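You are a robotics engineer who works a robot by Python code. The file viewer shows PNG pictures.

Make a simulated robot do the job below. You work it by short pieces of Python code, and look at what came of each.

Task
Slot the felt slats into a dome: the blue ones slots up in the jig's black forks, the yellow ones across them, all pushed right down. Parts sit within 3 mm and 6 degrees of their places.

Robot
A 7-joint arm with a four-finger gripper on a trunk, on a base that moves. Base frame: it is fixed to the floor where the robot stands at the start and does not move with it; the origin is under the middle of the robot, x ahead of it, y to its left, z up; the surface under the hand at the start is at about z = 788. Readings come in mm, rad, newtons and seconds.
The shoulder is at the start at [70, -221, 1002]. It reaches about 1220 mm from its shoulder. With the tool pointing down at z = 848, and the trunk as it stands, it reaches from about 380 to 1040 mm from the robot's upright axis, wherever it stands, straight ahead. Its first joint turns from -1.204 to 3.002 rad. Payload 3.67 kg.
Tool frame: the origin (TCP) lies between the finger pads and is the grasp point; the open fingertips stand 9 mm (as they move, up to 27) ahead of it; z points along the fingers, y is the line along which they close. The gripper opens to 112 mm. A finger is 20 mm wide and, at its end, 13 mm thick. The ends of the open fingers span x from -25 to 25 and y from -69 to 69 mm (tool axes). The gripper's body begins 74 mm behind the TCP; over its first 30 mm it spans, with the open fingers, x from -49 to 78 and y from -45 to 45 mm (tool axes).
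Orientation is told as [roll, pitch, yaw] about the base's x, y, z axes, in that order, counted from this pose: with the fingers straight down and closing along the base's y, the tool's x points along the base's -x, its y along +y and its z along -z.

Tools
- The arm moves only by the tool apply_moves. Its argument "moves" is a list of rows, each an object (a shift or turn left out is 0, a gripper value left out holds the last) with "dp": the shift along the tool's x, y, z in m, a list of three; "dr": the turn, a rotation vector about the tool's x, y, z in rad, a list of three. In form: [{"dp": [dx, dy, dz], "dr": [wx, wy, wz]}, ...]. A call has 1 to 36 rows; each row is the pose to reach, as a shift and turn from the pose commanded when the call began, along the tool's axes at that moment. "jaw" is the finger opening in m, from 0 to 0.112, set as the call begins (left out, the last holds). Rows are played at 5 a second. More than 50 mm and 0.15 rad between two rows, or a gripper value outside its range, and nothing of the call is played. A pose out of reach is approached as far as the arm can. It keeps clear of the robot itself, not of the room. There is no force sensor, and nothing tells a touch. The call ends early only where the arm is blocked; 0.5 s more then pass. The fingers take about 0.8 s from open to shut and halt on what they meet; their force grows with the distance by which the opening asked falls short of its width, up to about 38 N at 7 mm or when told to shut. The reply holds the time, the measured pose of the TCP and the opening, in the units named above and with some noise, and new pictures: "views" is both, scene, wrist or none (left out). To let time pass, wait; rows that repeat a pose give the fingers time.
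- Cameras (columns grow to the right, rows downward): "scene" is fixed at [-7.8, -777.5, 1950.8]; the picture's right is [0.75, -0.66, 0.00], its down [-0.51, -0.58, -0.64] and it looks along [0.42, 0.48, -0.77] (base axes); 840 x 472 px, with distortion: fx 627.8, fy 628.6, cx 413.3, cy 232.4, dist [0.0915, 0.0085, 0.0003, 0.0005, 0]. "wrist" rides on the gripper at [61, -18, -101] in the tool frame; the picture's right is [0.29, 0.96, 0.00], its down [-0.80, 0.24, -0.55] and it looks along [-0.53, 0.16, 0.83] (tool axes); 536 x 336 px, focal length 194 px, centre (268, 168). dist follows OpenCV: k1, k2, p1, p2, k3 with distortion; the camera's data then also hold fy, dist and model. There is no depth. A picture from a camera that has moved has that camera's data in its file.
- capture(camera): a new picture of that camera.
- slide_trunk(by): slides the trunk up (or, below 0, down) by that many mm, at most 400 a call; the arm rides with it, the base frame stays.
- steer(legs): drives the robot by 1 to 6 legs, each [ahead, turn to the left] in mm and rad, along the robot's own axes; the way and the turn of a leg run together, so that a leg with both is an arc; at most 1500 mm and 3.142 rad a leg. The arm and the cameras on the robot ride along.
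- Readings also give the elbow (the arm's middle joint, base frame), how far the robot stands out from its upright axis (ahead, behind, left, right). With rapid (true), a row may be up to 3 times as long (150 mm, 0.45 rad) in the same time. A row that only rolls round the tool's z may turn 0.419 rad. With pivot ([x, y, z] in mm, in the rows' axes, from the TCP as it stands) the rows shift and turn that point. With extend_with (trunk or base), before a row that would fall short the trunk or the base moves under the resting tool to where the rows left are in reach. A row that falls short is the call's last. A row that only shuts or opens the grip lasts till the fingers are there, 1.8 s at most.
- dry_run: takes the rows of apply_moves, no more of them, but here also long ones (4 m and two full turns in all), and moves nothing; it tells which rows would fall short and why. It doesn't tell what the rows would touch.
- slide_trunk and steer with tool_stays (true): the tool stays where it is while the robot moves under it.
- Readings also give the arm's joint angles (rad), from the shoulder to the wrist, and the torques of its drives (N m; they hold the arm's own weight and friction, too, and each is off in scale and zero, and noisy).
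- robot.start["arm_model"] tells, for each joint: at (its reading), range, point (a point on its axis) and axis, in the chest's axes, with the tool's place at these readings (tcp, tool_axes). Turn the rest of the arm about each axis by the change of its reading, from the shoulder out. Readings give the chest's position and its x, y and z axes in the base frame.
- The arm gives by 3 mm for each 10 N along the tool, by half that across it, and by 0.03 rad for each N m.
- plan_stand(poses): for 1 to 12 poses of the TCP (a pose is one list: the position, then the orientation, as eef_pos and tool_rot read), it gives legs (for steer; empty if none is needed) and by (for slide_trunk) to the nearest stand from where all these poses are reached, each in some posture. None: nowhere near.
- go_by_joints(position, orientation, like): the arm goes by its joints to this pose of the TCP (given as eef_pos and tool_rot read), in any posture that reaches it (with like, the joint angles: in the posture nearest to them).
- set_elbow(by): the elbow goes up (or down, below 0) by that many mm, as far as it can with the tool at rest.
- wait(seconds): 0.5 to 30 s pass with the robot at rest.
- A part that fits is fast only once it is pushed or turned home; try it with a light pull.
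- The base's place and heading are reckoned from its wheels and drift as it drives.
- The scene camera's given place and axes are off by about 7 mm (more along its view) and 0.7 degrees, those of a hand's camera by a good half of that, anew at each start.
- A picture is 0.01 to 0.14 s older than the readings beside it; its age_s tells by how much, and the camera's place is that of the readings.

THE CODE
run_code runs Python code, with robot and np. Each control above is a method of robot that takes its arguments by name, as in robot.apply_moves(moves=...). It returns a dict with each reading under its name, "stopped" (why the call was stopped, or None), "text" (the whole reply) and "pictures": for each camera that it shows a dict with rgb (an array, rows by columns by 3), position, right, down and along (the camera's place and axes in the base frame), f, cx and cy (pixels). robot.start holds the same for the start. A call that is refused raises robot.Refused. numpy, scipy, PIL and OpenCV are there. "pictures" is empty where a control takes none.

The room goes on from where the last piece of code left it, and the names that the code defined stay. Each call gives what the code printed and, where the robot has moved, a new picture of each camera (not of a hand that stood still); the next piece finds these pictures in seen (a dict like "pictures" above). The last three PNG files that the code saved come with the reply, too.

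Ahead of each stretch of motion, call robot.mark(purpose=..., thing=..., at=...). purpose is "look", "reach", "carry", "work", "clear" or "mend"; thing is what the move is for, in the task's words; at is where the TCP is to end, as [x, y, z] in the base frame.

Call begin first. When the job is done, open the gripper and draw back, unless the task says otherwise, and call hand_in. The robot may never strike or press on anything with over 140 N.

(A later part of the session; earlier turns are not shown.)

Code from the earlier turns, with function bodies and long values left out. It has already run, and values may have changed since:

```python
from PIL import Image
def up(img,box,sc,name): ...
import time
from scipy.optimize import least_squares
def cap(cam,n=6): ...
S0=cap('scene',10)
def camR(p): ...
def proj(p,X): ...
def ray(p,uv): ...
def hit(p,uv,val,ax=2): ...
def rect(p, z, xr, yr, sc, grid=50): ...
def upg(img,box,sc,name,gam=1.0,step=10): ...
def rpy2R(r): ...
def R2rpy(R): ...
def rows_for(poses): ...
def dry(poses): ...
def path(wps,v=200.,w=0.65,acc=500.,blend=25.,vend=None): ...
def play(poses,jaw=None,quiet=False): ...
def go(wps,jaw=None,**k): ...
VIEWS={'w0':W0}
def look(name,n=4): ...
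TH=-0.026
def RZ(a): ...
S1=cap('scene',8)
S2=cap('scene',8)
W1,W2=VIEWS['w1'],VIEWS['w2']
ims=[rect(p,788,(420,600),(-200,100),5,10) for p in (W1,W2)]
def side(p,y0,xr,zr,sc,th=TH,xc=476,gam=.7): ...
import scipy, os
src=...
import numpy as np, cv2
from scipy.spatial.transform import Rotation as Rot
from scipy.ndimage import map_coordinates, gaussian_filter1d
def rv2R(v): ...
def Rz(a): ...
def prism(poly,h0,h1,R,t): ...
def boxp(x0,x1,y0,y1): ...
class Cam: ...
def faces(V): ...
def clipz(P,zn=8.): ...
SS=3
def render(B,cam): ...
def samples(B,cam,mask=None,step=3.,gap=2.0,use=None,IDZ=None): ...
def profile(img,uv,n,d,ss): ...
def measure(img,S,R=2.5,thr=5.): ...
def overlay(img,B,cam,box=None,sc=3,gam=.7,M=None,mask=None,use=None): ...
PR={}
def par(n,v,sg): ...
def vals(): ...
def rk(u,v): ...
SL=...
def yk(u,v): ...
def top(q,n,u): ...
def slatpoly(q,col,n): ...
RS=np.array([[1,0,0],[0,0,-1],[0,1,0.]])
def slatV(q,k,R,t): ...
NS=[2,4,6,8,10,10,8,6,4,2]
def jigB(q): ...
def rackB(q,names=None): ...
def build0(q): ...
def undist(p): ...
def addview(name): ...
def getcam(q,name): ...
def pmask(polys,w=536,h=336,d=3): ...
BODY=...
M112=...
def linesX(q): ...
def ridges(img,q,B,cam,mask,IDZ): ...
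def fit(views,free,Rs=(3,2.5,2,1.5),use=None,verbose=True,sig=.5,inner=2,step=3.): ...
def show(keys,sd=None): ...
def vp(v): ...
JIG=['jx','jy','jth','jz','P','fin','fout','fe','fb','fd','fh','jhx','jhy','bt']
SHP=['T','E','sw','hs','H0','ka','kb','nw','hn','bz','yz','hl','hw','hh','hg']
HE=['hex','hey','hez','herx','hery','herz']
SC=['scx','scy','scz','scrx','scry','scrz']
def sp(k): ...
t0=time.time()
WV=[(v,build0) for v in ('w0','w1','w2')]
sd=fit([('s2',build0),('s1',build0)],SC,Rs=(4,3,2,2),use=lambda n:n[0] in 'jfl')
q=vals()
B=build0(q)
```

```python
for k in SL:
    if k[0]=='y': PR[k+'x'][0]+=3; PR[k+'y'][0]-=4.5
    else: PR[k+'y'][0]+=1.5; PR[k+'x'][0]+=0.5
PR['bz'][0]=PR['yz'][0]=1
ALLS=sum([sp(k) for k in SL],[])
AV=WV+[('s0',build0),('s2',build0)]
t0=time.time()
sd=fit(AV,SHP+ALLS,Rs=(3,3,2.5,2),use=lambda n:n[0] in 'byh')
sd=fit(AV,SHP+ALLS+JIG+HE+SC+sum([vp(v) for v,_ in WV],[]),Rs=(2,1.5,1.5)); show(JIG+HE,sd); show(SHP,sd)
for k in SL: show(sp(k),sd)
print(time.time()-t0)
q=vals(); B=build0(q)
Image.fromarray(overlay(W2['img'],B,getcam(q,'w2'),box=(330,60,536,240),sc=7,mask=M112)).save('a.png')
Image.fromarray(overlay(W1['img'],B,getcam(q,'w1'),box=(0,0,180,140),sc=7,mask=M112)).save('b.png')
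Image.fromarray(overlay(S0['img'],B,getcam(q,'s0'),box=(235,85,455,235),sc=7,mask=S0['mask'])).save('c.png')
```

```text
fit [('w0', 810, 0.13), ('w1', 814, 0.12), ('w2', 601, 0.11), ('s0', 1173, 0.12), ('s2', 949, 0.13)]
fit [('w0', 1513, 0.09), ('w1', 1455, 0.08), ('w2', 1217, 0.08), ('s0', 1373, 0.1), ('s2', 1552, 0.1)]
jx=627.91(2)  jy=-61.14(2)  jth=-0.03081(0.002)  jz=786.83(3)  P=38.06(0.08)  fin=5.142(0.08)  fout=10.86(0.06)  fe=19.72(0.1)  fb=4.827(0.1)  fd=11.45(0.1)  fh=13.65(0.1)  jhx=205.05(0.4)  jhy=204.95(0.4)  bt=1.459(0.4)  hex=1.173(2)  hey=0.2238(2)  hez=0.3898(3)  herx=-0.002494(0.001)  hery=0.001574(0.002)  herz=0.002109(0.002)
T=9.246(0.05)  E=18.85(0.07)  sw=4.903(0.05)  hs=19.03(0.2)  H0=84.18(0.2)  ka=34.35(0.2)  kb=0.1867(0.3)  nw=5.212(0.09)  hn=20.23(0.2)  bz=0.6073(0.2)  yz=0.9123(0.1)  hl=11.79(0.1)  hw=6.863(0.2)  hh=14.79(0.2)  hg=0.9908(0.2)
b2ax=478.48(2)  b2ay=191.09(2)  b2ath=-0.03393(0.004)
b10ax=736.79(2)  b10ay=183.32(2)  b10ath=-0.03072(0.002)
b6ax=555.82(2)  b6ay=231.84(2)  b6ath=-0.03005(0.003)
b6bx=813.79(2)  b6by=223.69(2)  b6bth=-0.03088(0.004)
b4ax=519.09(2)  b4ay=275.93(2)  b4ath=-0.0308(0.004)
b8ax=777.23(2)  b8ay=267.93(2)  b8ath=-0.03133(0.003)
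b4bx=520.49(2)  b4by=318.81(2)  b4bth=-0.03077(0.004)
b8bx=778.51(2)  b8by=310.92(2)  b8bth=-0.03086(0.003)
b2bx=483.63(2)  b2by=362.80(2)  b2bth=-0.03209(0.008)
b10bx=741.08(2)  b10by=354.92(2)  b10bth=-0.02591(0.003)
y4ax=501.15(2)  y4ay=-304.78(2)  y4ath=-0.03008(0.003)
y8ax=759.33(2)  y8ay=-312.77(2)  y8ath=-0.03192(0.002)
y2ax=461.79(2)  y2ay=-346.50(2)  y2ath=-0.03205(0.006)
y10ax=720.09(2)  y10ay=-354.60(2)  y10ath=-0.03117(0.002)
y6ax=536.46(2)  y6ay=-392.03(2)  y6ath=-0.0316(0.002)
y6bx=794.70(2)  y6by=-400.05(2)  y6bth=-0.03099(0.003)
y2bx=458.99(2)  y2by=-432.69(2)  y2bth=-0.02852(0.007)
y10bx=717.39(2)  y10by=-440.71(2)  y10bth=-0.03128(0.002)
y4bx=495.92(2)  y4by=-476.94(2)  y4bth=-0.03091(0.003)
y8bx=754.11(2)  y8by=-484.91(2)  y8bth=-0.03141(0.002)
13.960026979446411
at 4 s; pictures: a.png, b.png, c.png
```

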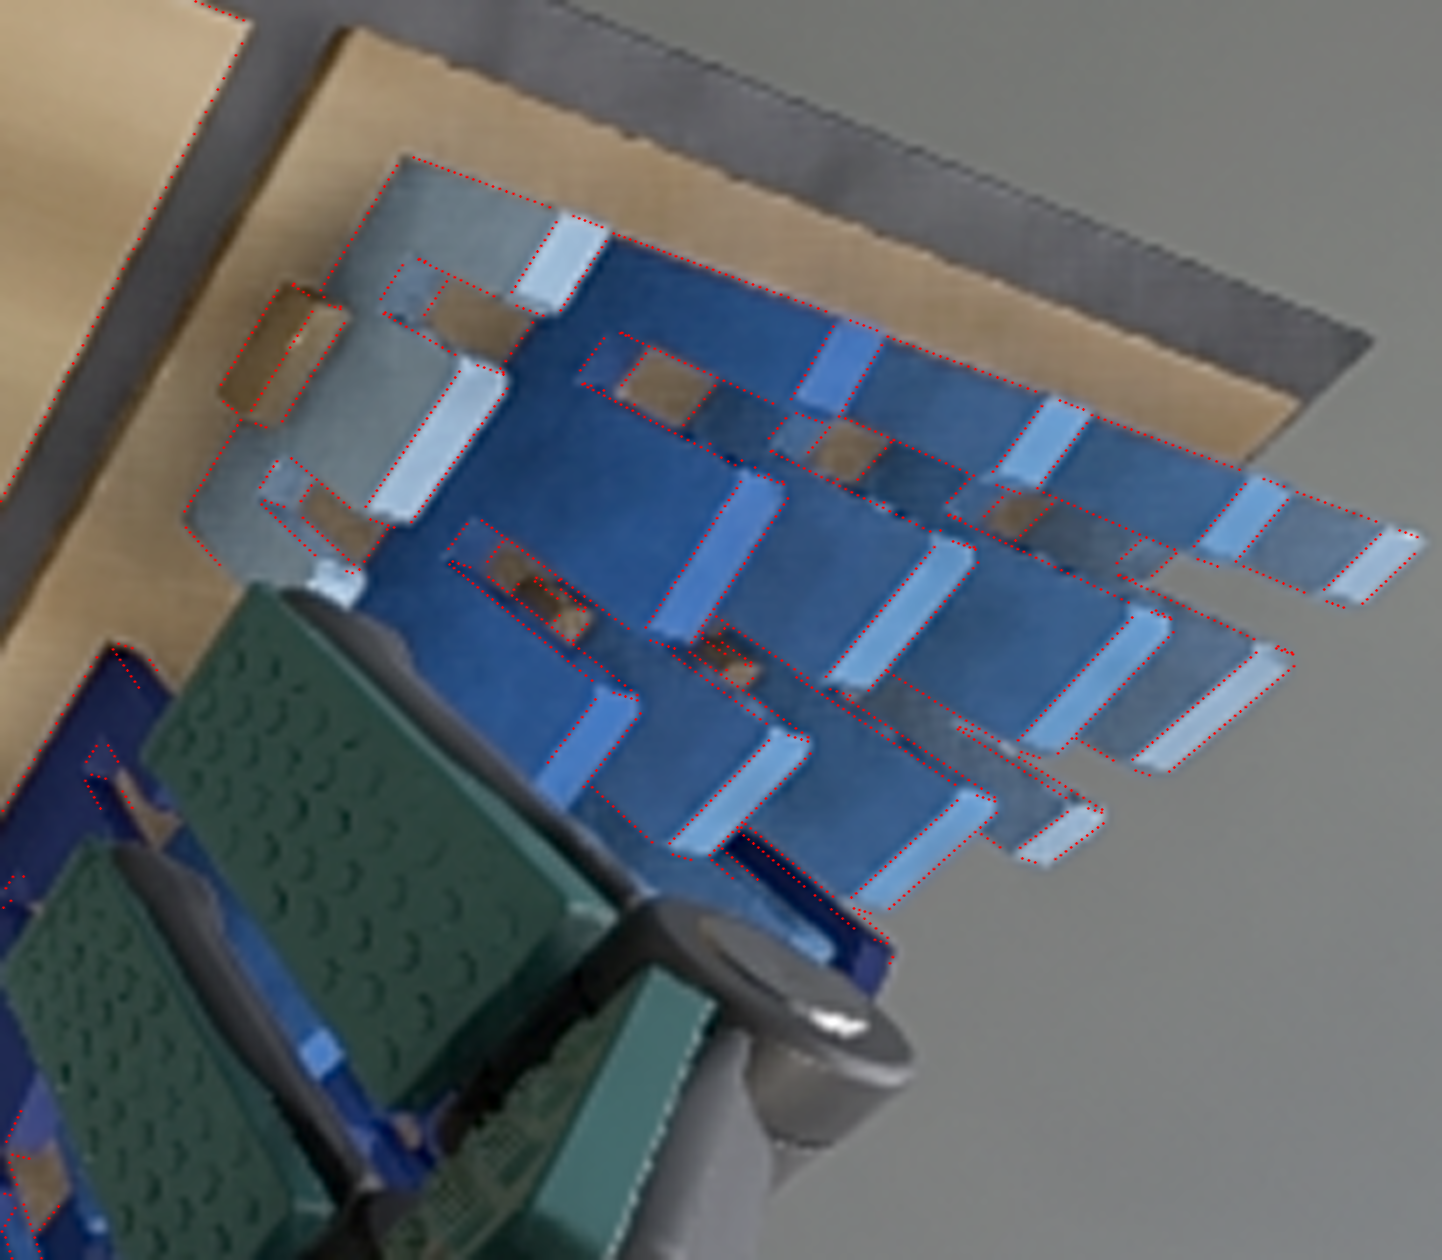

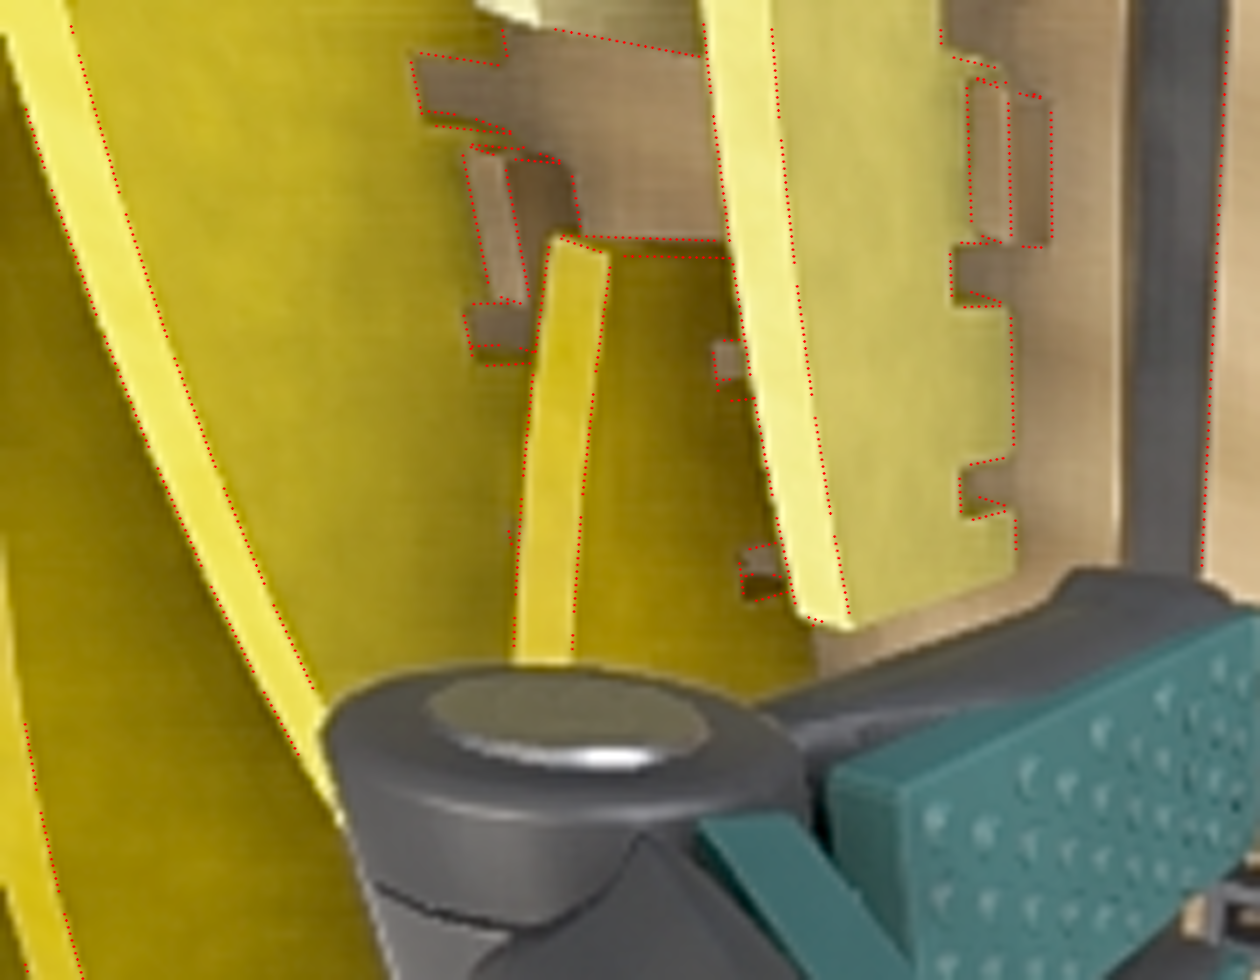

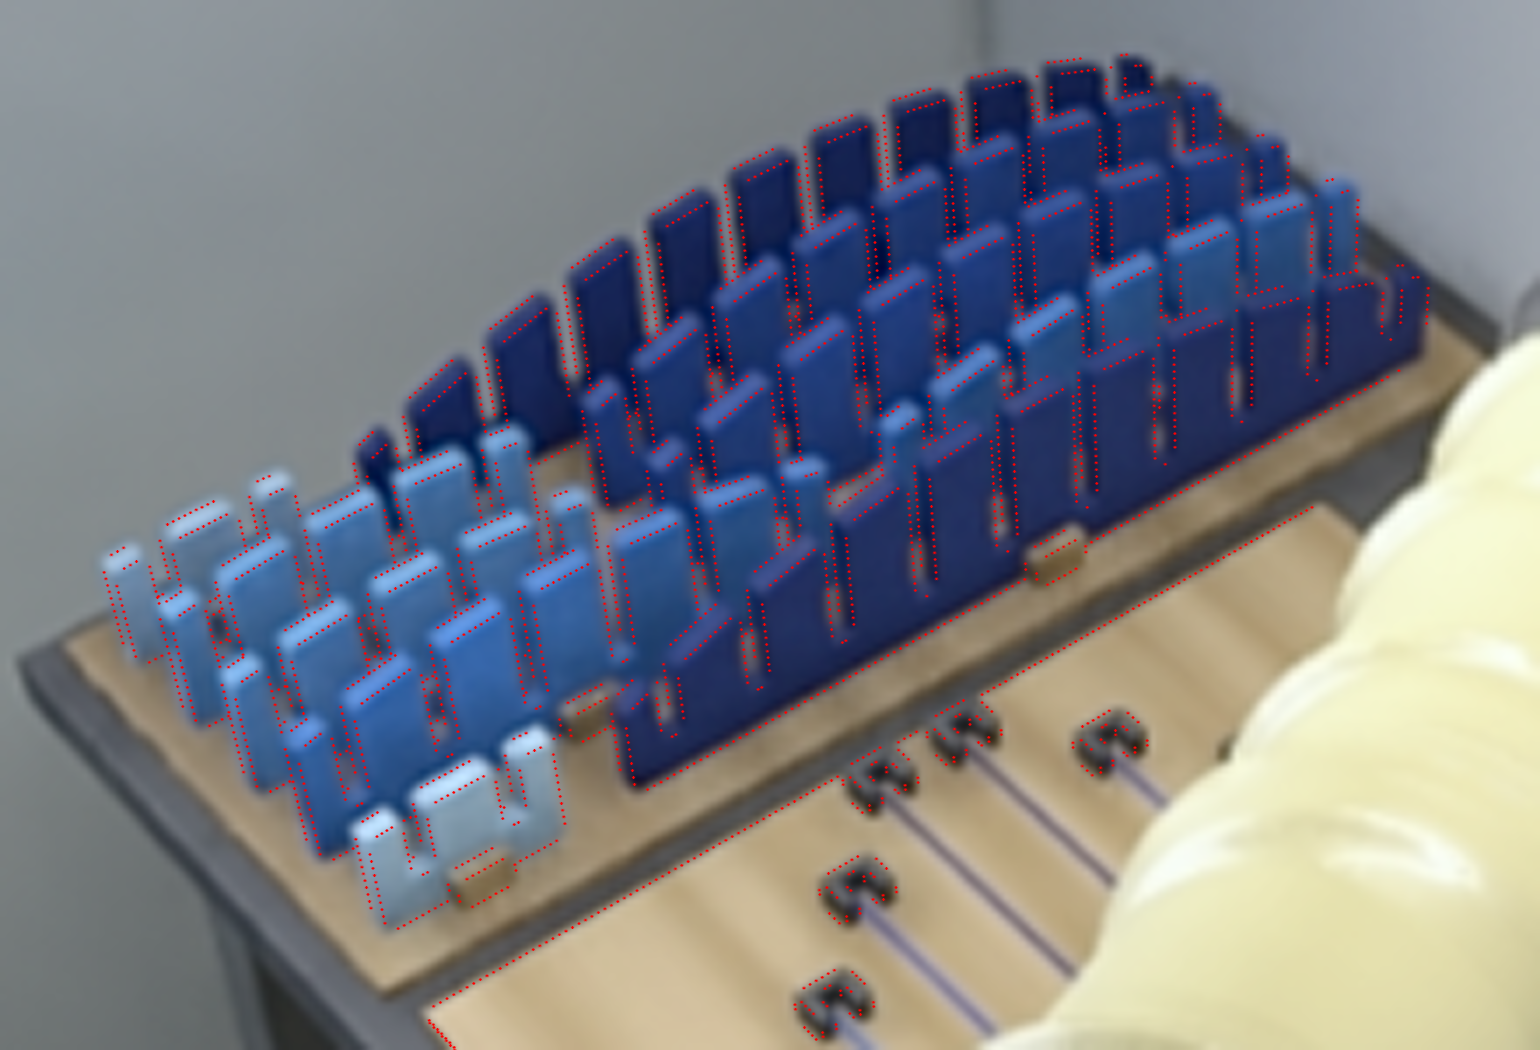

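```python
Rct=Rot.from_matrix([VIEWS[v]['R']@rpy2R(VIEWS[v]['rot']) for v in ('w0','w1','w2')]).mean().as_matrix(); print(Rct.round(4))
print([ (rpy2R(VIEWS[v]['rot']).T@(VIEWS[v]['position']-VIEWS[v]['eef'])).round(1) for v in ('w0','w1','w2')])
a_=np.arctan2(.2885,.9575); e_=np.arcsin(.5545)
rt=np.array([np.sin(a_),np.cos(a_),0]); al=np.array([-np.cos(a_)*np.sin(e_),np.sin(a_)*np.sin(e_),np.cos(e_)]); Rct0=np.array([rt,np.cross(al,rt),al]); print(Rct0.round(4))
tct=np.array([61,-18.3,-101.])
def toolpose(q,v):
    cam=getcam(q,v); Rc=rv2R([q['herx'],q['hery'],q['herz']])@Rct0; Rt=cam.R.T@Rc
    return cam.pos-Rt@(tct+Rct0.T@[q['hex'],q['hey'],q['hez']]),Rt
for n,v,sg in [('px0',5,1),('px1',25,.3),('pl',38,5),('pt',5,2),('pz112',9,.5),('po112',56,.3)]: par(n,v,sg)
def padsB(q,p,R,key):
    B={}; o=q['po'+key]; z=q['pz'+key]
    for sx in (1,-1):
        for sy in (1,-1): B['p%d%d'%(sx>0,sy>0)]=prism(np.array(boxp(q['px0'],q['px1'],o,o+q['pt']))*[sx,sy],z-q['pl'],z,R,p)
    return B
Wm=np.mean([VIEWS[v]['img'] for v in ('w0','w1','w2')],0)
q=vals(); p_,R_=toolpose(q,'w1'); B=padsB(q,p_,R_,'112')
Image.fromarray(overlay(W1['img'],B,getcam(q,'w1'),box=(40,70,200,210),sc=8)).save('a.png')
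Image.fromarray(overlay(W1['img'],B,getcam(q,'w1'),box=(315,130,475,270),sc=8)).save('b.png')
```

```text
[[ 0.2884  0.9575 -0.    ]
 [-0.7974  0.2401 -0.5536]
 [-0.5301  0.1597  0.8328]]
[array([  60.9,  -19.3, -100.6]), array([  62.2,  -19.3, -102. ]), array([  60.7,  -18. , -102.1])]
[[ 0.2885  0.9575  0.    ]
 [-0.7968  0.2401 -0.5545]
 [-0.5309  0.16    0.8322]]
at 4 s; pictures: a.png, b.png
```

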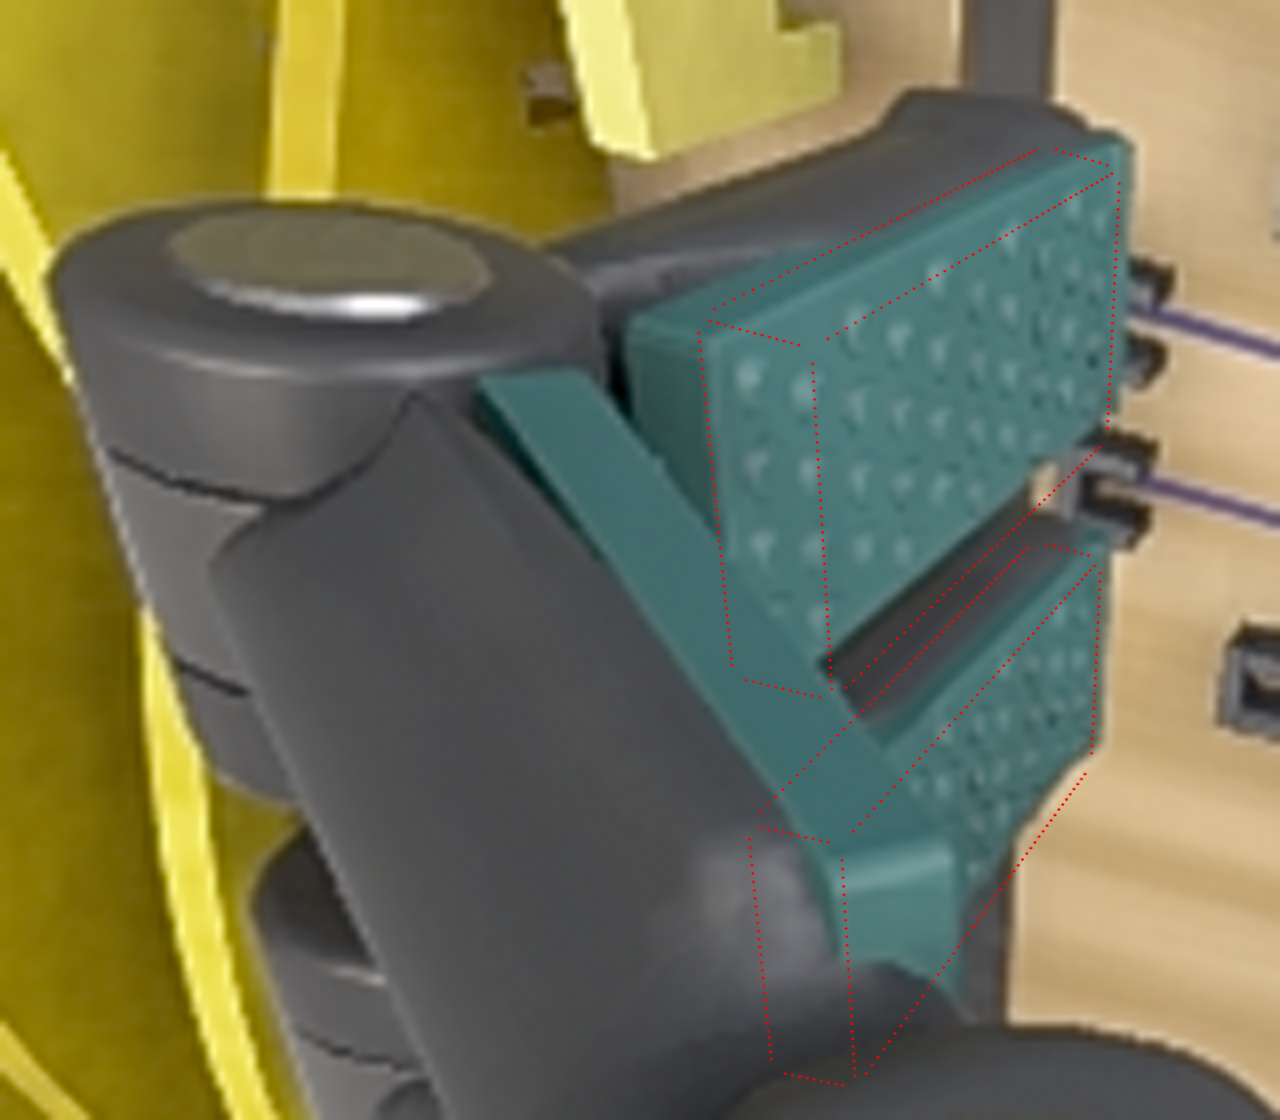

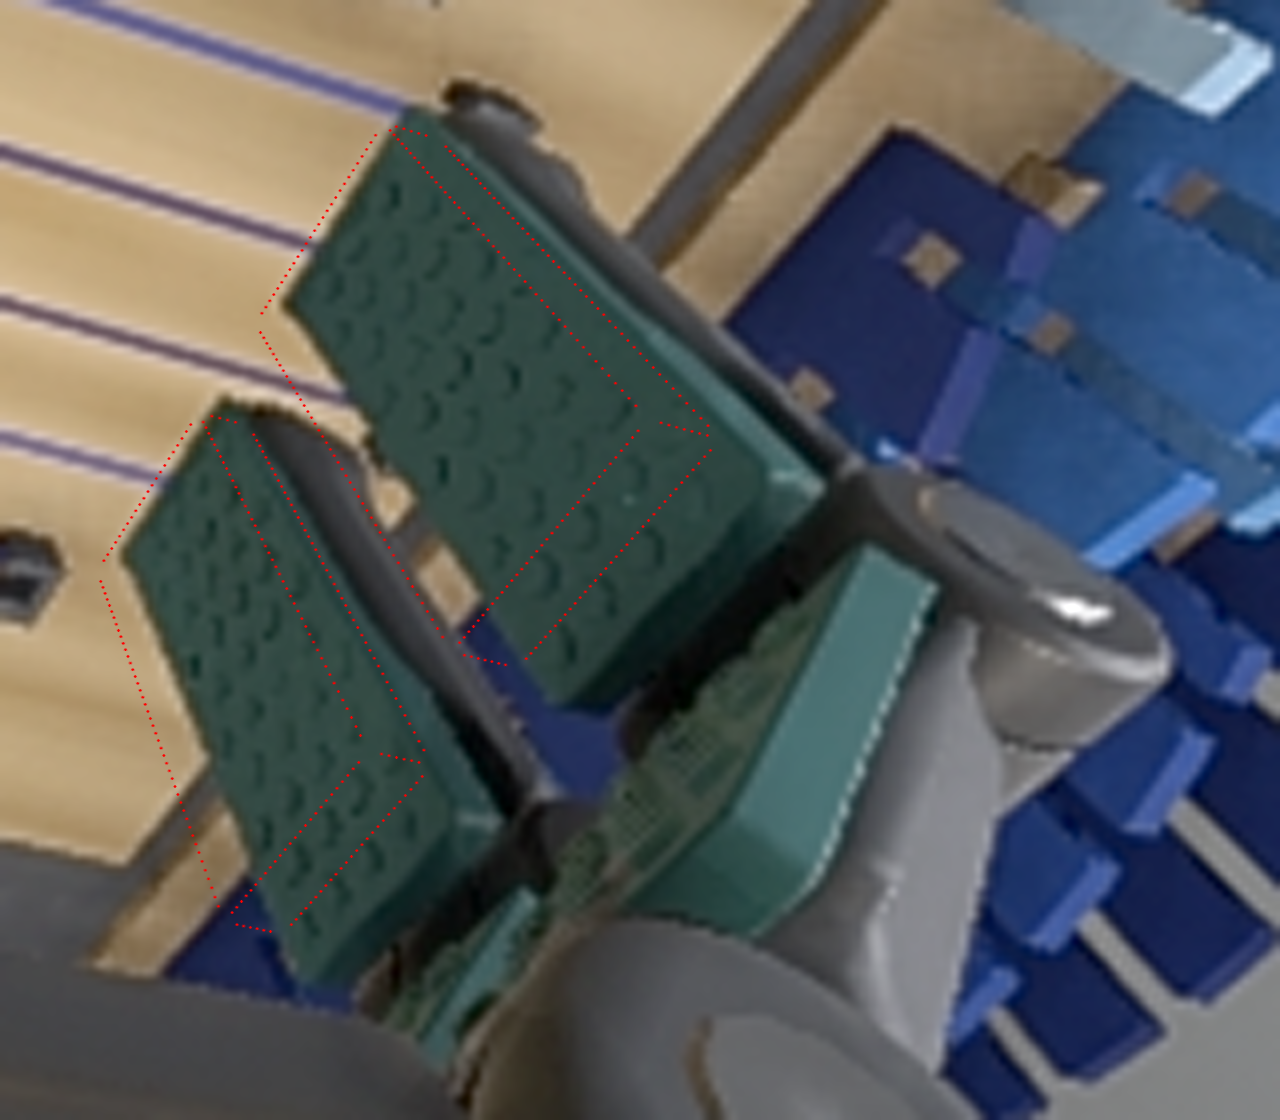

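```python
_getcam0=getcam
def toolcam(q):
    return Cam(tct+Rct0.T@[q['hex'],q['hey'],q['hez']],rv2R([q['herx'],q['hery'],q['herz']])@Rct0,193.8*(1+q['wf']),268+q['wcx'],168+q['wcy'],536,336)
def getcam(q,name): return toolcam(q) if VIEWS[name].get('tool') else _getcam0(q,name)
keep=np.zeros((336,536),np.uint8)
for pl in [[(128,108),(178,82),(185,84),(183,122),(146,152),(143,148),(135,135),(127,125)],[(157,160),(179,135),(183,137),(181,166),(166,182),(165,172)],[(364,141),(370,141),(414,186),(411,195),(386,220),(347,168)],[(341,178),(347,180),(373,232),(371,237),(354,254),(327,199)]]: cv2.fillPoly(keep,[np.array(pl,np.int32)],1)
for v in ('w0','w1','w2'): VIEWS['t'+v]={'tool':True,'img':VIEWS[v]['img'],'mask':1-keep}
def bp112(q): return padsB(q,np.zeros(3),np.eye(3),'112')
PR['pl'][0]=45.5; PR['pt'][0]=.3
d=Rct0@[-1.4,-.6,0]
for k,v in zip(HE[:3],d): PR[k][0]=v
TV=[('t'+v,bp112) for v in ('w0','w1','w2')]
sd=fit(TV,HE[:3]+['px0','px1','pl','pz112','po112'],Rs=(3,2,1.5,1.5),step=2); show(HE+['px0','px1','pl','pz112','po112'],sd)
q=vals(); print('cam in tool',toolcam(q).pos)
Image.fromarray(np.hstack([overlay(W1['img'],bp112(q),toolcam(q),box=(110,70,200,210),sc=8,M=VIEWS['tw1']['M']),overlay(W1['img'],bp112(q),toolcam(q),box=(320,130,425,270),sc=8,M=VIEWS['tw1']['M'])])).save('a.png')
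```

```text
fit [('tw0', 301, 0.27), ('tw1', 305, 0.27), ('tw2', 310, 0.38)]
hex=-0.8839(0.02)  hey=2.597(0.3)  hez=0.9917(0.7)  herx=-0.002494  hery=0.001574  herz=0.002109  px0=4.955(0.04)  px1=24.70(0.1)  pl=46.09(0.2)  pz112=9.01(0.5)  po112=56.13(0.3)
cam in tool [  58.14926735  -18.36421101 -101.61467325]
at 4 s; pictures: a.png
```

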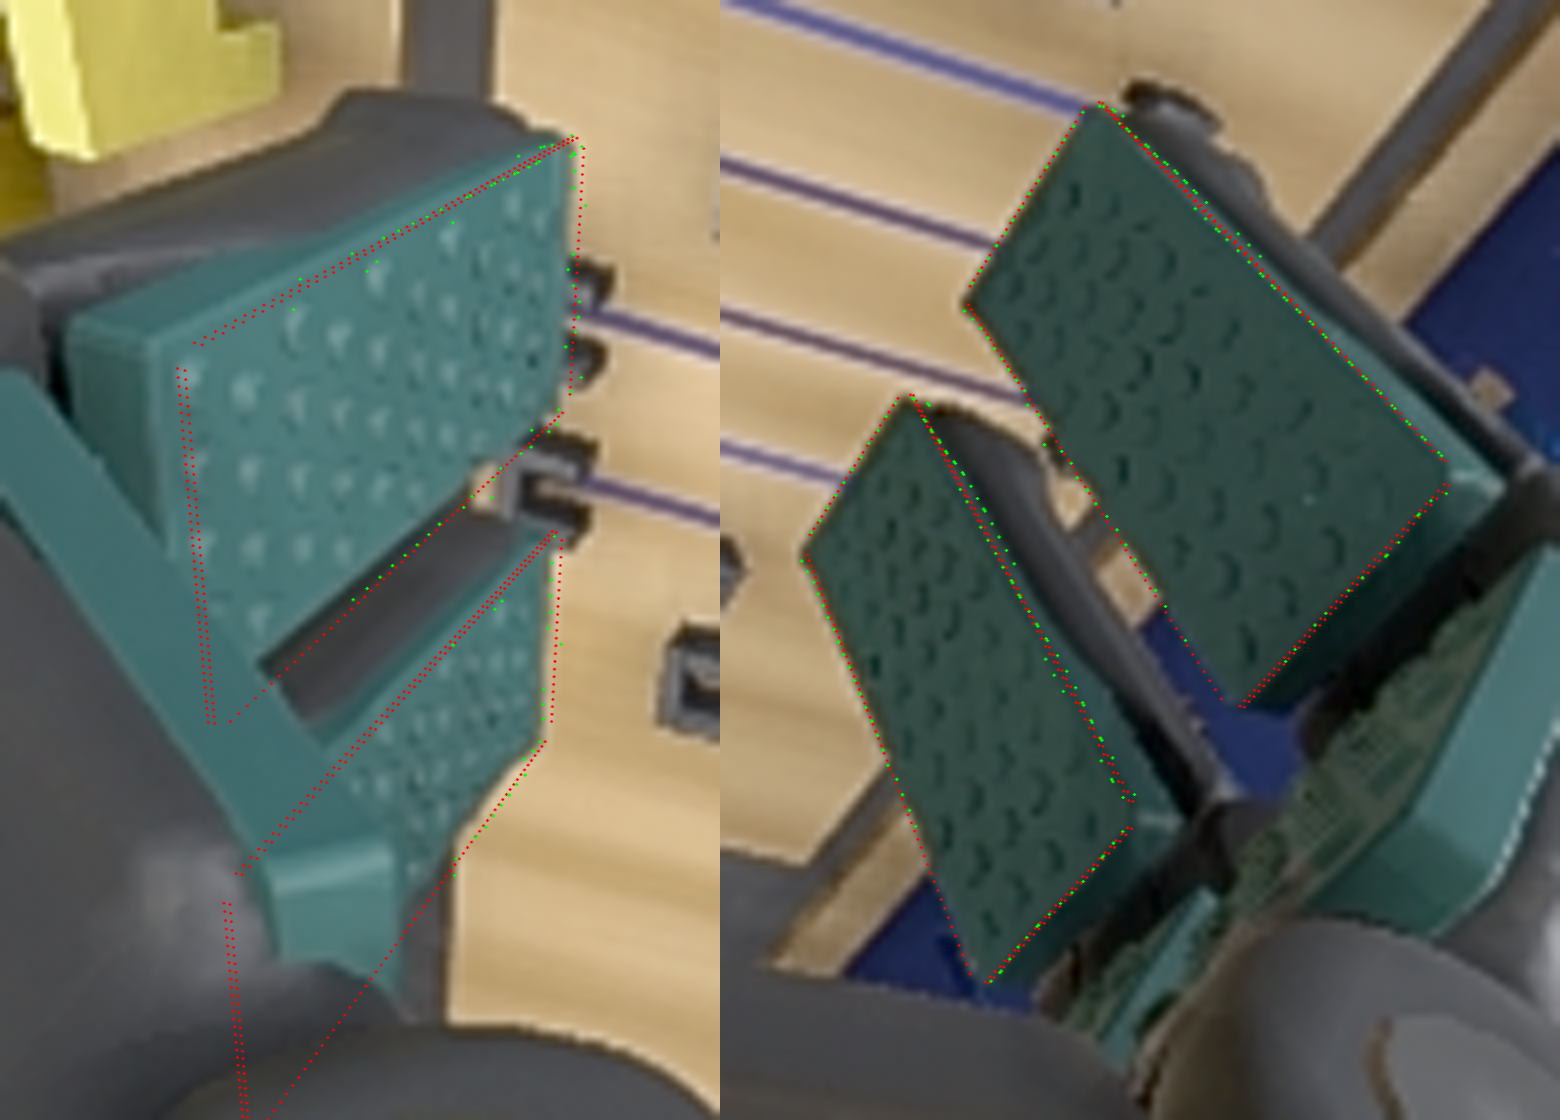

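```python
C=[(-1,'o',1,'t',180.8,87.4),(-1,'i',1,'t',179.3,120.8),(-1,'o',1,'b',127.0,111.4),(-1,'i',-1,'t',178.3,137),(-1,'o',-1,'t',176.8,162.6),(1,'o',1,'t',365.1,142.6),(1,'i',1,'t',349.9,167.3),(1,'o',1,'b',410.1,188.3),(1,'i',1,'b',384.5,217.6),(1,'i',-1,'t',342,179.3),(1,'o',-1,'t',329.5,198.5),(1,'i',-1,'b',370.8,232),(1,'o',-1,'b',353.5,252.6)]
def f(x):
    q=vals(); q.update(zip(HE[:3],x[:3])); cam=toolcam(q)
    return np.concatenate([cam.p([sx*(x[3] if io=='o' else x[4]),sy*x[5],9 if tb=='t' else 9-x[6]])-[u,v] for sy,io,sx,tb,u,v in C]+[[(x[5]-56)/.3,(x[3]-25)/.3]])
r=least_squares(f,[0,0,0,25,5,56,46]); print(r.x.round(2),r.fun.round(1))
for k,v in zip(HE[:3]+['px1','px0','po112','pl'],r.x): PR[k][0]=v
sd=fit(TV,HE[:3]+['px0','px1','pl','pz112','po112'],Rs=(1.5,1.2,1.2),step=2); show(HE+['px0','px1','pl','pz112','po112'],sd)
q=vals(); print('cam in tool',toolcam(q).pos)
Image.fromarray(np.hstack([overlay(W1['img'],bp112(q),toolcam(q),box=(110,70,200,210),sc=8,M=VIEWS['tw1']['M']),overlay(W1['img'],bp112(q),toolcam(q),box=(320,130,425,270),sc=8,M=VIEWS['tw1']['M'])])).save('a.png')
```

```text
[-0.24  2.12  2.58 24.69  5.45 56.14 44.97] [-0.8 -1.5 -1.  -1.1  2.1  1.6 -0.8 -0.7 -0.5 -0.7  1.3 -0.7  0.5 -0.6
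  0.9  0.2 -0.9  0.7  0.3 -0.2  0.3  0.1 -0.2  0.4 -2.5  1.1  0.5 -1. ]
fit [('tw0', 316, 0.25), ('tw1', 319, 0.26), ('tw2', 314, 0.31)]
hex=-0.4719(0.02)  hey=2.644(0.3)  hez=1.751(0.7)  herx=-0.002494  hery=0.001574  herz=0.002109  px0=5.133(0.04)  px1=24.65(0.1)  pl=45.87(0.2)  pz112=9(0.5)  po112=56.17(0.3)
cam in tool [  57.82772228  -17.83704172 -101.00887914]
at 4 s; pictures: a.png
```

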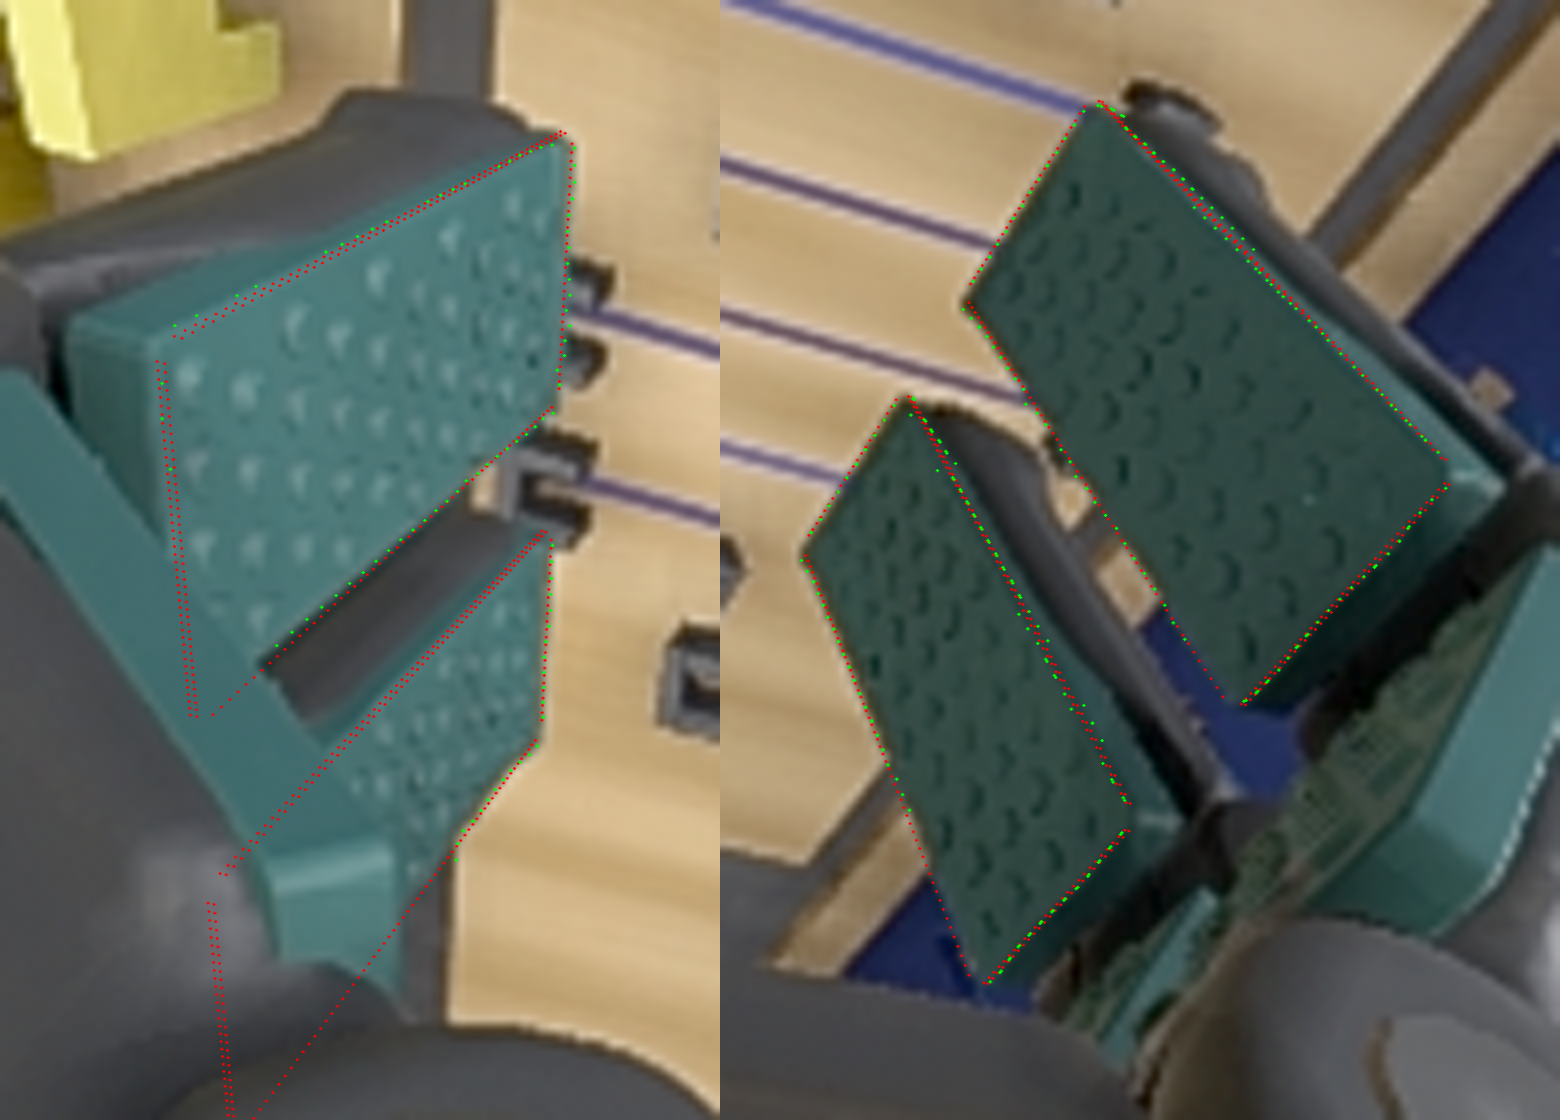

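```python
for k,sg in zip(HE[:3],(.4,.7,.8)): PR[k][1]=PR[k][0]; PR[k][2]=sg
for k in ALLS+['jx','jy','jz']: PR[k][1]=PR[k][0]
sd=fit(AV,SHP+ALLS+JIG+HE+SC+sum([vp(v) for v,_ in WV],[]),Rs=(3,2,1.5)); show(JIG+HE,sd); show(SHP,sd); show(sp('b2a'))
q=vals(); cam=toolcam(q)
print('knuckle',cam.hit([81,103],25,0).round(1),cam.hit([46,105],25,0).round(1),cam.hit([441,200],25,0).round(1),cam.hit([460,210],25,0).round(1),'back',cam.hit([154,81],23,0).round(1),'base',cam.hit([163,226],25,0).round(1))
TH=q['jth']
r=go([((q['b2ax']+2,q['b2ay']-25,925),RZ(TH)),((q['b2ax'],q['b2ay'],900),RZ(TH)),((q['b2ax'],q['b2ay'],880),RZ(TH))],jaw=21); print(r['text'])
look('w3'); addview('w3')
q=vals(); Image.fromarray(overlay(VIEWS['w3']['img'],build0(q),getcam(q,'w3'))).save('a.png')
```

```text
fit [('w0', 1499, 0.09), ('w1', 1441, 0.08), ('w2', 1223, 0.08), ('s0', 1372, 0.1), ('s2', 1565, 0.09)]
jx=630.60(0.8)  jy=-61.87(0.6)  jth=-0.0307(0.002)  jz=786.89(1)  P=38.08(0.08)  fin=5.139(0.08)  fout=10.86(0.06)  fe=19.76(0.1)  fb=4.824(0.1)  fd=11.48(0.1)  fh=13.66(0.1)  jhx=205.14(0.4)  jhy=205.05(0.4)  bt=1.432(0.3)  hex=-0.3841(0.4)  hey=2.359(0.7)  hez=1.556(0.8)  herx=-0.002578(0.001)  hery=0.001487(0.002)  herz=0.002166(0.002)
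T=9.248(0.05)  E=18.86(0.07)  sw=4.894(0.05)  hs=19.04(0.2)  H0=84.19(0.2)  ka=34.33(0.2)  kb=0.2085(0.3)  nw=5.217(0.09)  hn=20.23(0.2)  bz=0.6115(0.2)  yz=0.9105(0.1)  hl=11.76(0.1)  hw=6.894(0.2)  hh=14.78(0.2)  hg=0.9656(0.2)
b2ax=481.09  b2ay=190.47  b2ath=-0.03426
knuckle [ 25.  -69.5 -38.9] [ 25.  -73.7 -45.5] [ 25.   68.9 -40. ] [ 25.   74.7 -44.1] back [ 23.  -70.3   9.7] base [ 25.  -28.1 -77.2]
t 5.3 n7 pos [481.4, 191.5, 879.4] rot [0.0, 0.001, -0.026] err [ 0.3  1.  -0.6] [0. 1. 5.] grip 21.1 stop None
t: 5.3
eef_pos: [481.4, 191.5, 879.4]
tool_rot: [0.0, 0.001, -0.026]
grip_width: 21.1
joint angles: [2.674, -0.173, 0.84, 2.03, -0.365, -0.705, 1.138]
joint torques: [25.38, 18.28, 5.61, -11.69, -0.07, 0.05, -0.05]
elbow: [320.8, -105.7, 1446.6]
joints allow a turn about the tool's z of: [0.524, -4.887]
trunk travel left (down, up): [-450.0, 390.0]
robot x, y, heading: [-2.1, 4.4, -0.001]
stands out: [545.0, 280.0, 300.0, 300.0]
chest position: [-0.1, 1.1, 1002.6]
chest axes: [[1.0, 0.0, -0.0002], [0.0, 1.0, 0.0001], [0.0002, -0.0001, 1.0]]
at 5 s; pictures: scene, wrist, a.png
```

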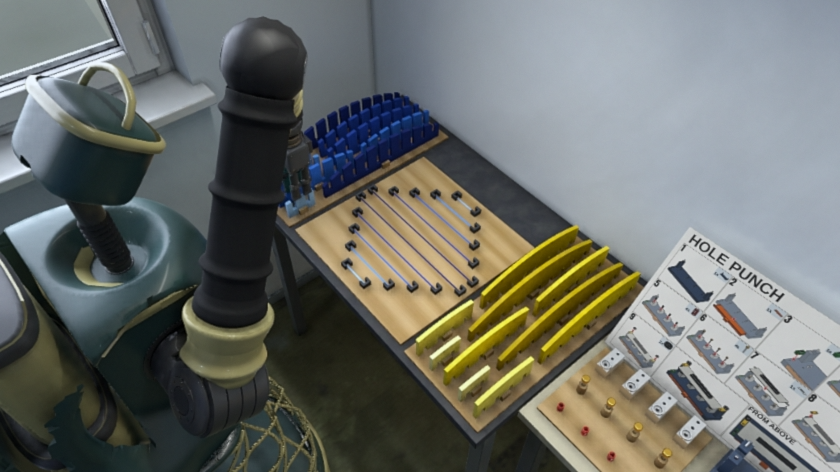

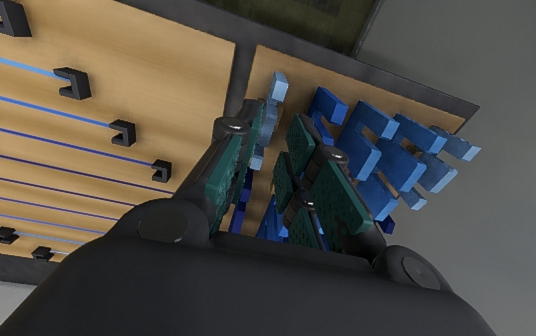

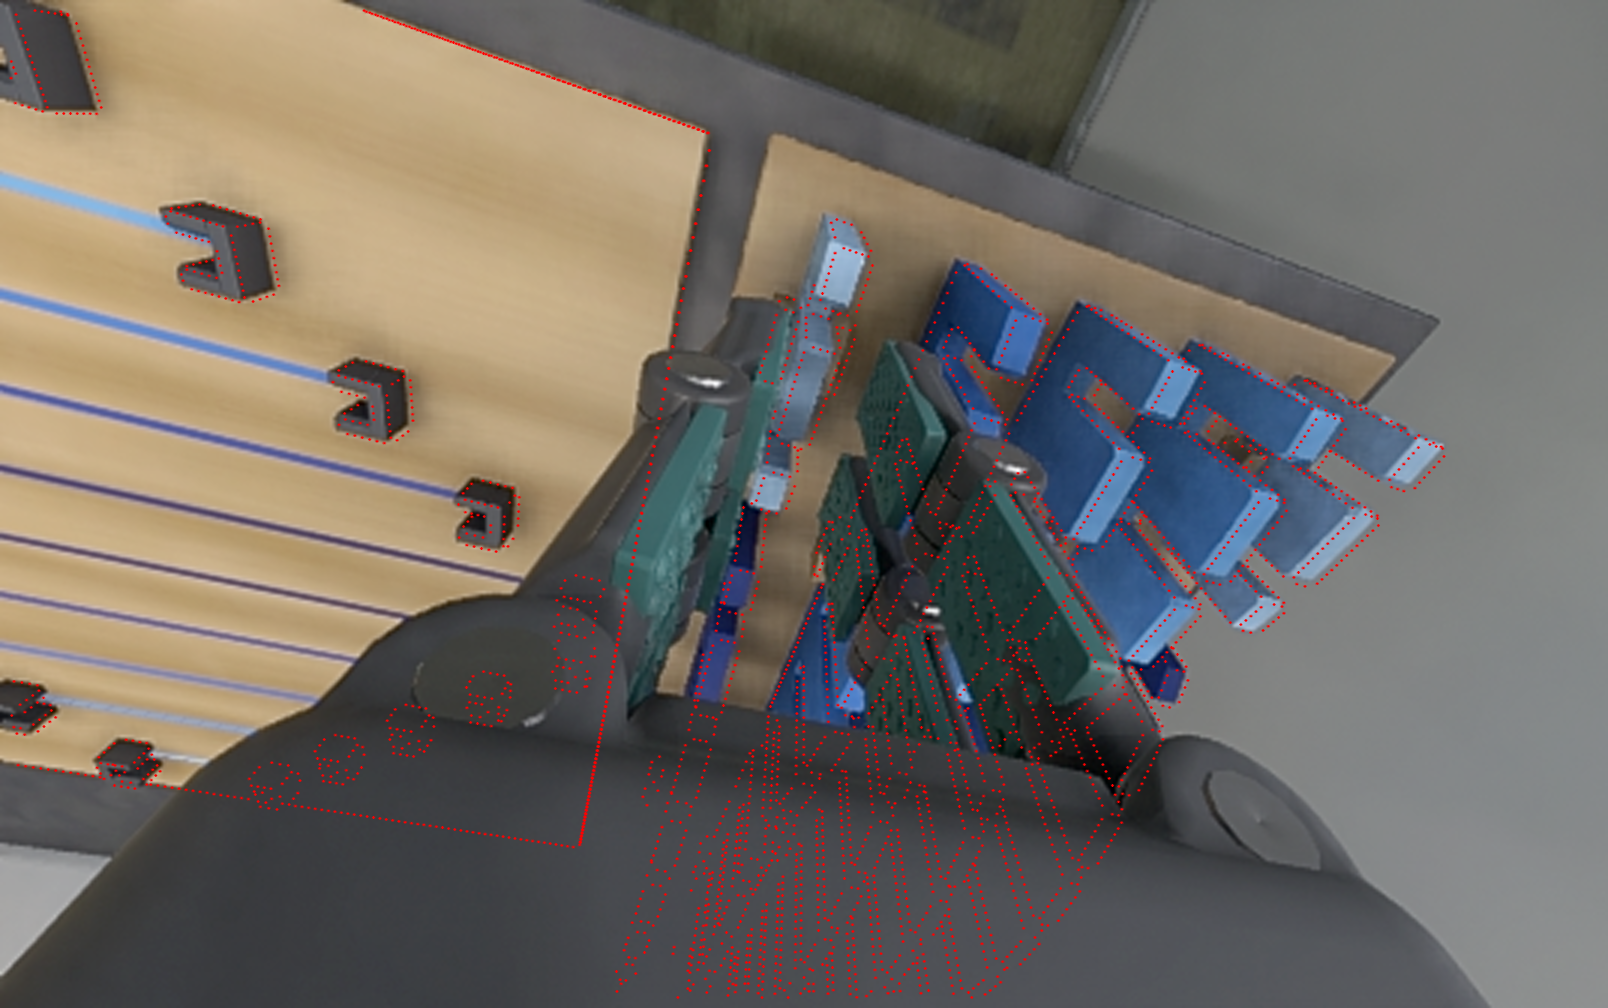

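```python
def sc3(pl): return [(x/3,y/3) for x,y in pl]
M21=pmask([BODY,sc3([(515,600),(570,505),(640,415),(638,362),(665,348),(712,348),(735,296),(792,300),(765,440),(715,600),(672,650),(655,700),(625,720)]),sc3([(890,338),(925,345),(970,410),(975,430),(1040,460),(1050,510),(1165,730),(1120,810),(862,735),(862,690),(845,660),(830,640),(815,530),(840,452),(862,455),(856,412)])],d=2)
VIEWS['w3']['mask']=M21
q=vals(); cam=getcam(q,'w3'); Rj=Rz(q['jth']); cj=np.array([q['jx'],q['jy'],0])
for uv,z in [((771/3,135/3),787),((1395/3,357/3),787),((1438/3,320/3),781)]: print((Rj.T@(cam.hit(uv,z)-cj)).round(1))
cam=getcam(q,'s2')
def und(uv): return cam.p(cam.pos+(ray(S2,uv)@S2['R'].T)@cam.R*1000)
for uv,z in [((448.3,137.3),787),((404,351),787),((477,431),787),((476,441),781),((641,285),787)]: print((Rj.T@(cam.hit(und(uv),z)-cj)).round(1))
for k in SL: print(k,(Rj.T@(np.array([q[k+'x'],q[k+'y'],0])-cj)).round(1)[:2],end='; ')
```

```text
[-209.7  221.4  787. ]
[-210.5  441.6  787. ]
[-224.9  451.5  781. ]
[307.6 218.7 787. ]
[-209.7 -223.9  787. ]
[-209.4 -444.6  787. ]
[-222.  -455.8  781. ]
[ 309.8 -430.2  787. ]
b2a [-157.2  247.6]; b10a [101.3 247.8]; b6a [-81.1 290.8]; b6b [177.  290.6]; b4a [-119.2  333.7]; b8a [139.2 333.7]; b4b [-119.1  376.7]; b8b [139.2 376.8]; b2b [-157.3  419.5]; b10b [100.4 419.5]; y4a [-119.3 -247.5]; y8a [ 139.2 -247.6]; y2a [-157.3 -290.5]; y10a [ 101.2 -290.6]; y6a [ -81.2 -333.7]; y6b [ 177.2 -333.7]; y2b [-157.4 -376.7]; y10b [ 101.2 -376.8]; y4b [-119.2 -419.9]; y8b [ 139.3 -419.9];
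at 5 s; pictures: none, as the robot has not moved
```

```python
def J2B(q): return Rz(q['jth']),np.array([q['jx'],q['jy'],q['jz']])
q=vals(); Rj,tj=J2B(q)
for k in SL:
    u,v,_=Rj.T@(np.array([q[k+'x'],q[k+'y'],0])-tj); n=SL[k][0]; row=int(round((abs(v)-247.6)/43))
    par(k+'x',-157.2+(n-2)*19.02 if u<0 else 101.2+(10-n)*19.02,.4); par(k+'y',np.sign(v)*(247.6+43.03*row),.4); par(k+'th',0,.002)
for n,v,sg in [('ru0',-210,2),('ru1',309.5,2),('rv0',222,2),('rv1',443,2),('rt',4,3),('tu0',-223,4),('tv',453,4)]: par(n,v,sg)
BRD=['ru0','ru1','rv0','rv1','rt','tu0','tv']
def boardsB(q):
    R,t=J2B(q); B={}
    B['rb']=prism(boxp(q['ru0'],q['ru1'],q['rv0'],q['rv1']),-q['rt'],q['bz'],R,t)
    B['ry']=prism(boxp(q['ru0'],q['ru1'],-q['rv1'],-q['rv0']),-q['rt'],q['yz'],R,t)
    return B
def rackpose(q,k):
    R,t=J2B(q); return R@Rz(q[k+'th']),t+R@[q[k+'x'],q[k+'y'],q[k[0]+'z']]
def rackB(q,names=None):
    B=boardsB(q); R,t=J2B(q)
    for k in SL:
        if names is None or k in names: B[k]=slatV(q,k,*rackpose(q,k))
        for sg in (1,-1): B['h'+k+'+-'[sg<0]]=prism(np.array(boxp(-q['hl'],q['hl'],q['T']/2+q['hg'],q['T']/2+q['hg']+q['hw']))*sg+[PR[k+'x'][1],PR[k+'y'][1]],0,q['hh'],R,t+[0,0,q[k[0]+'z']])
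    return B
def vis_pose(v,pr=True):
    p,R=toolpose(vals(),v); W=VIEWS[v]
    if pr and 'cmd' in W: print(v,'vis',p.round(2),(R2rpy(R)*1000).round(1),'| vis-cmd',(p-W['cmd'][0]).round(2),(Rot.from_matrix(R@W['cmd'][1].T).as_rotvec()*1000).round(1),'| vis-read',(p-W['eef']).round(2),(Rot.from_matrix(R@rpy2R(W['rot']).T).as_rotvec()*1000).round(1))
    return p,R
sd=fit([('w3',build0)],vp('w3'),Rs=(4,3,2))
WV=[(v,build0) for v in ('w0','w1','w2','w3')]; AV=WV+[('s0',build0),('s2',build0)]
sd=fit(AV,SHP+ALLS+JIG+BRD+HE+SC+sum([vp(v) for v,_ in WV],[]),Rs=(2.5,2,1.5)); show(JIG+HE,sd); show(SHP+BRD,sd); show(sp('b2a'))
for v in ('w1','w2','w3'): vis_pose(v); show(vp(v))
q=vals(); print(rackpose(q,'b2a')[1])
Image.fromarray(overlay(VIEWS['w3']['img'],build0(q),getcam(q,'w3'),box=(190,30,400,250),sc=6,mask=M21)).save('a.png')
```

```text
fit [('w3', 1155, 0.15)]
fit [('w0', 1667, 0.1), ('w1', 1582, 0.09), ('w2', 1468, 0.1), ('w3', 1152, 0.13), ('s0', 1722, 0.12), ('s2', 1851, 0.11)]
jx=630.90(0.8)  jy=-62.13(0.6)  jth=-0.02973(0.002)  jz=786.82(0.8)  P=38.06(0.01)  fin=5.137(0.07)  fout=10.85(0.04)  fe=19.75(0.1)  fb=4.808(0.1)  fd=11.45(0.1)  fh=13.60(0.07)  jhx=205.11(0.06)  jhy=204.98(0.07)  bt=1.324(0.3)  hex=-0.447(0.4)  hey=2.643(0.7)  hez=1.779(0.8)  herx=-0.002414(0.001)  hery=0.0009641(0.001)  herz=0.002708(0.002)
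T=9.113(0.04)  E=18.88(0.05)  sw=5.013(0.03)  hs=19.34(0.1)  H0=84.56(0.1)  ka=34.39(0.1)  kb=0.07694(0.3)  nw=5.252(0.09)  hn=20.55(0.2)  bz=0.1917(0.1)  yz=0.3376(0.1)  hl=11.76(0.1)  hw=6.898(0.2)  hh=15.06(0.2)  hg=0.9058(0.2)  ru0=-210.09(0.08)  ru1=309.80(0.3)  rv0=222.07(0.08)  rv1=445.90(0.1)  rt=0.1435(0.1)  tu0=-223.00(4)  tv=453.00(4)
b2ax=-157.18  b2ay=247.57  b2ath=-0.0008316
w1 vis [ 534.48 -121.9  1004.41] [ 1.7  2.5 -8.7] | vis-cmd [-0.52 -1.9  -0.59] [ 1.7  2.5 -0. ] | vis-read [-0.82 -0.6   0.41] [-0.3  0.5  0.3]
w1_x=0.4806  w1_y=0.3586  w1_z=-0.5667  w1_rx=-0.0006394  w1_ry=-0.0002544  w1_rz=0.0005298
w2 vis [498.74  44.64 955.36] [ -4.2  -3.3 -18.5] | vis-cmd [-1.26 -0.36  0.36] [-4.2 -3.2 -1.1] | vis-read [-0.26 -1.46  0.26] [-2.1  1.7 -0.5]
w2_x=-0.4138  w2_y=-1.504  w2_z=-0.6691  w2_rx=-0.0004449  w2_ry=-0.0005019  w2_rz=-0.0003433
w3 vis [480.42 191.24 879.26] [  1.2   2.8 -26.8] | vis-cmd [-0.67  0.77 -0.74] [1.2 2.8 3.9] | vis-read [-0.98 -0.26 -0.14] [ 1.2  1.8 -0.8]
w3_x=0.1368  w3_y=1.352  w3_z=0.6114  w3_rx=-5.552e-05  w3_ry=-0.0002093  w3_rz=-0.0009724
[481.14733616 190.00986182 787.0094401 ]
at 5 s; pictures: a.png
```

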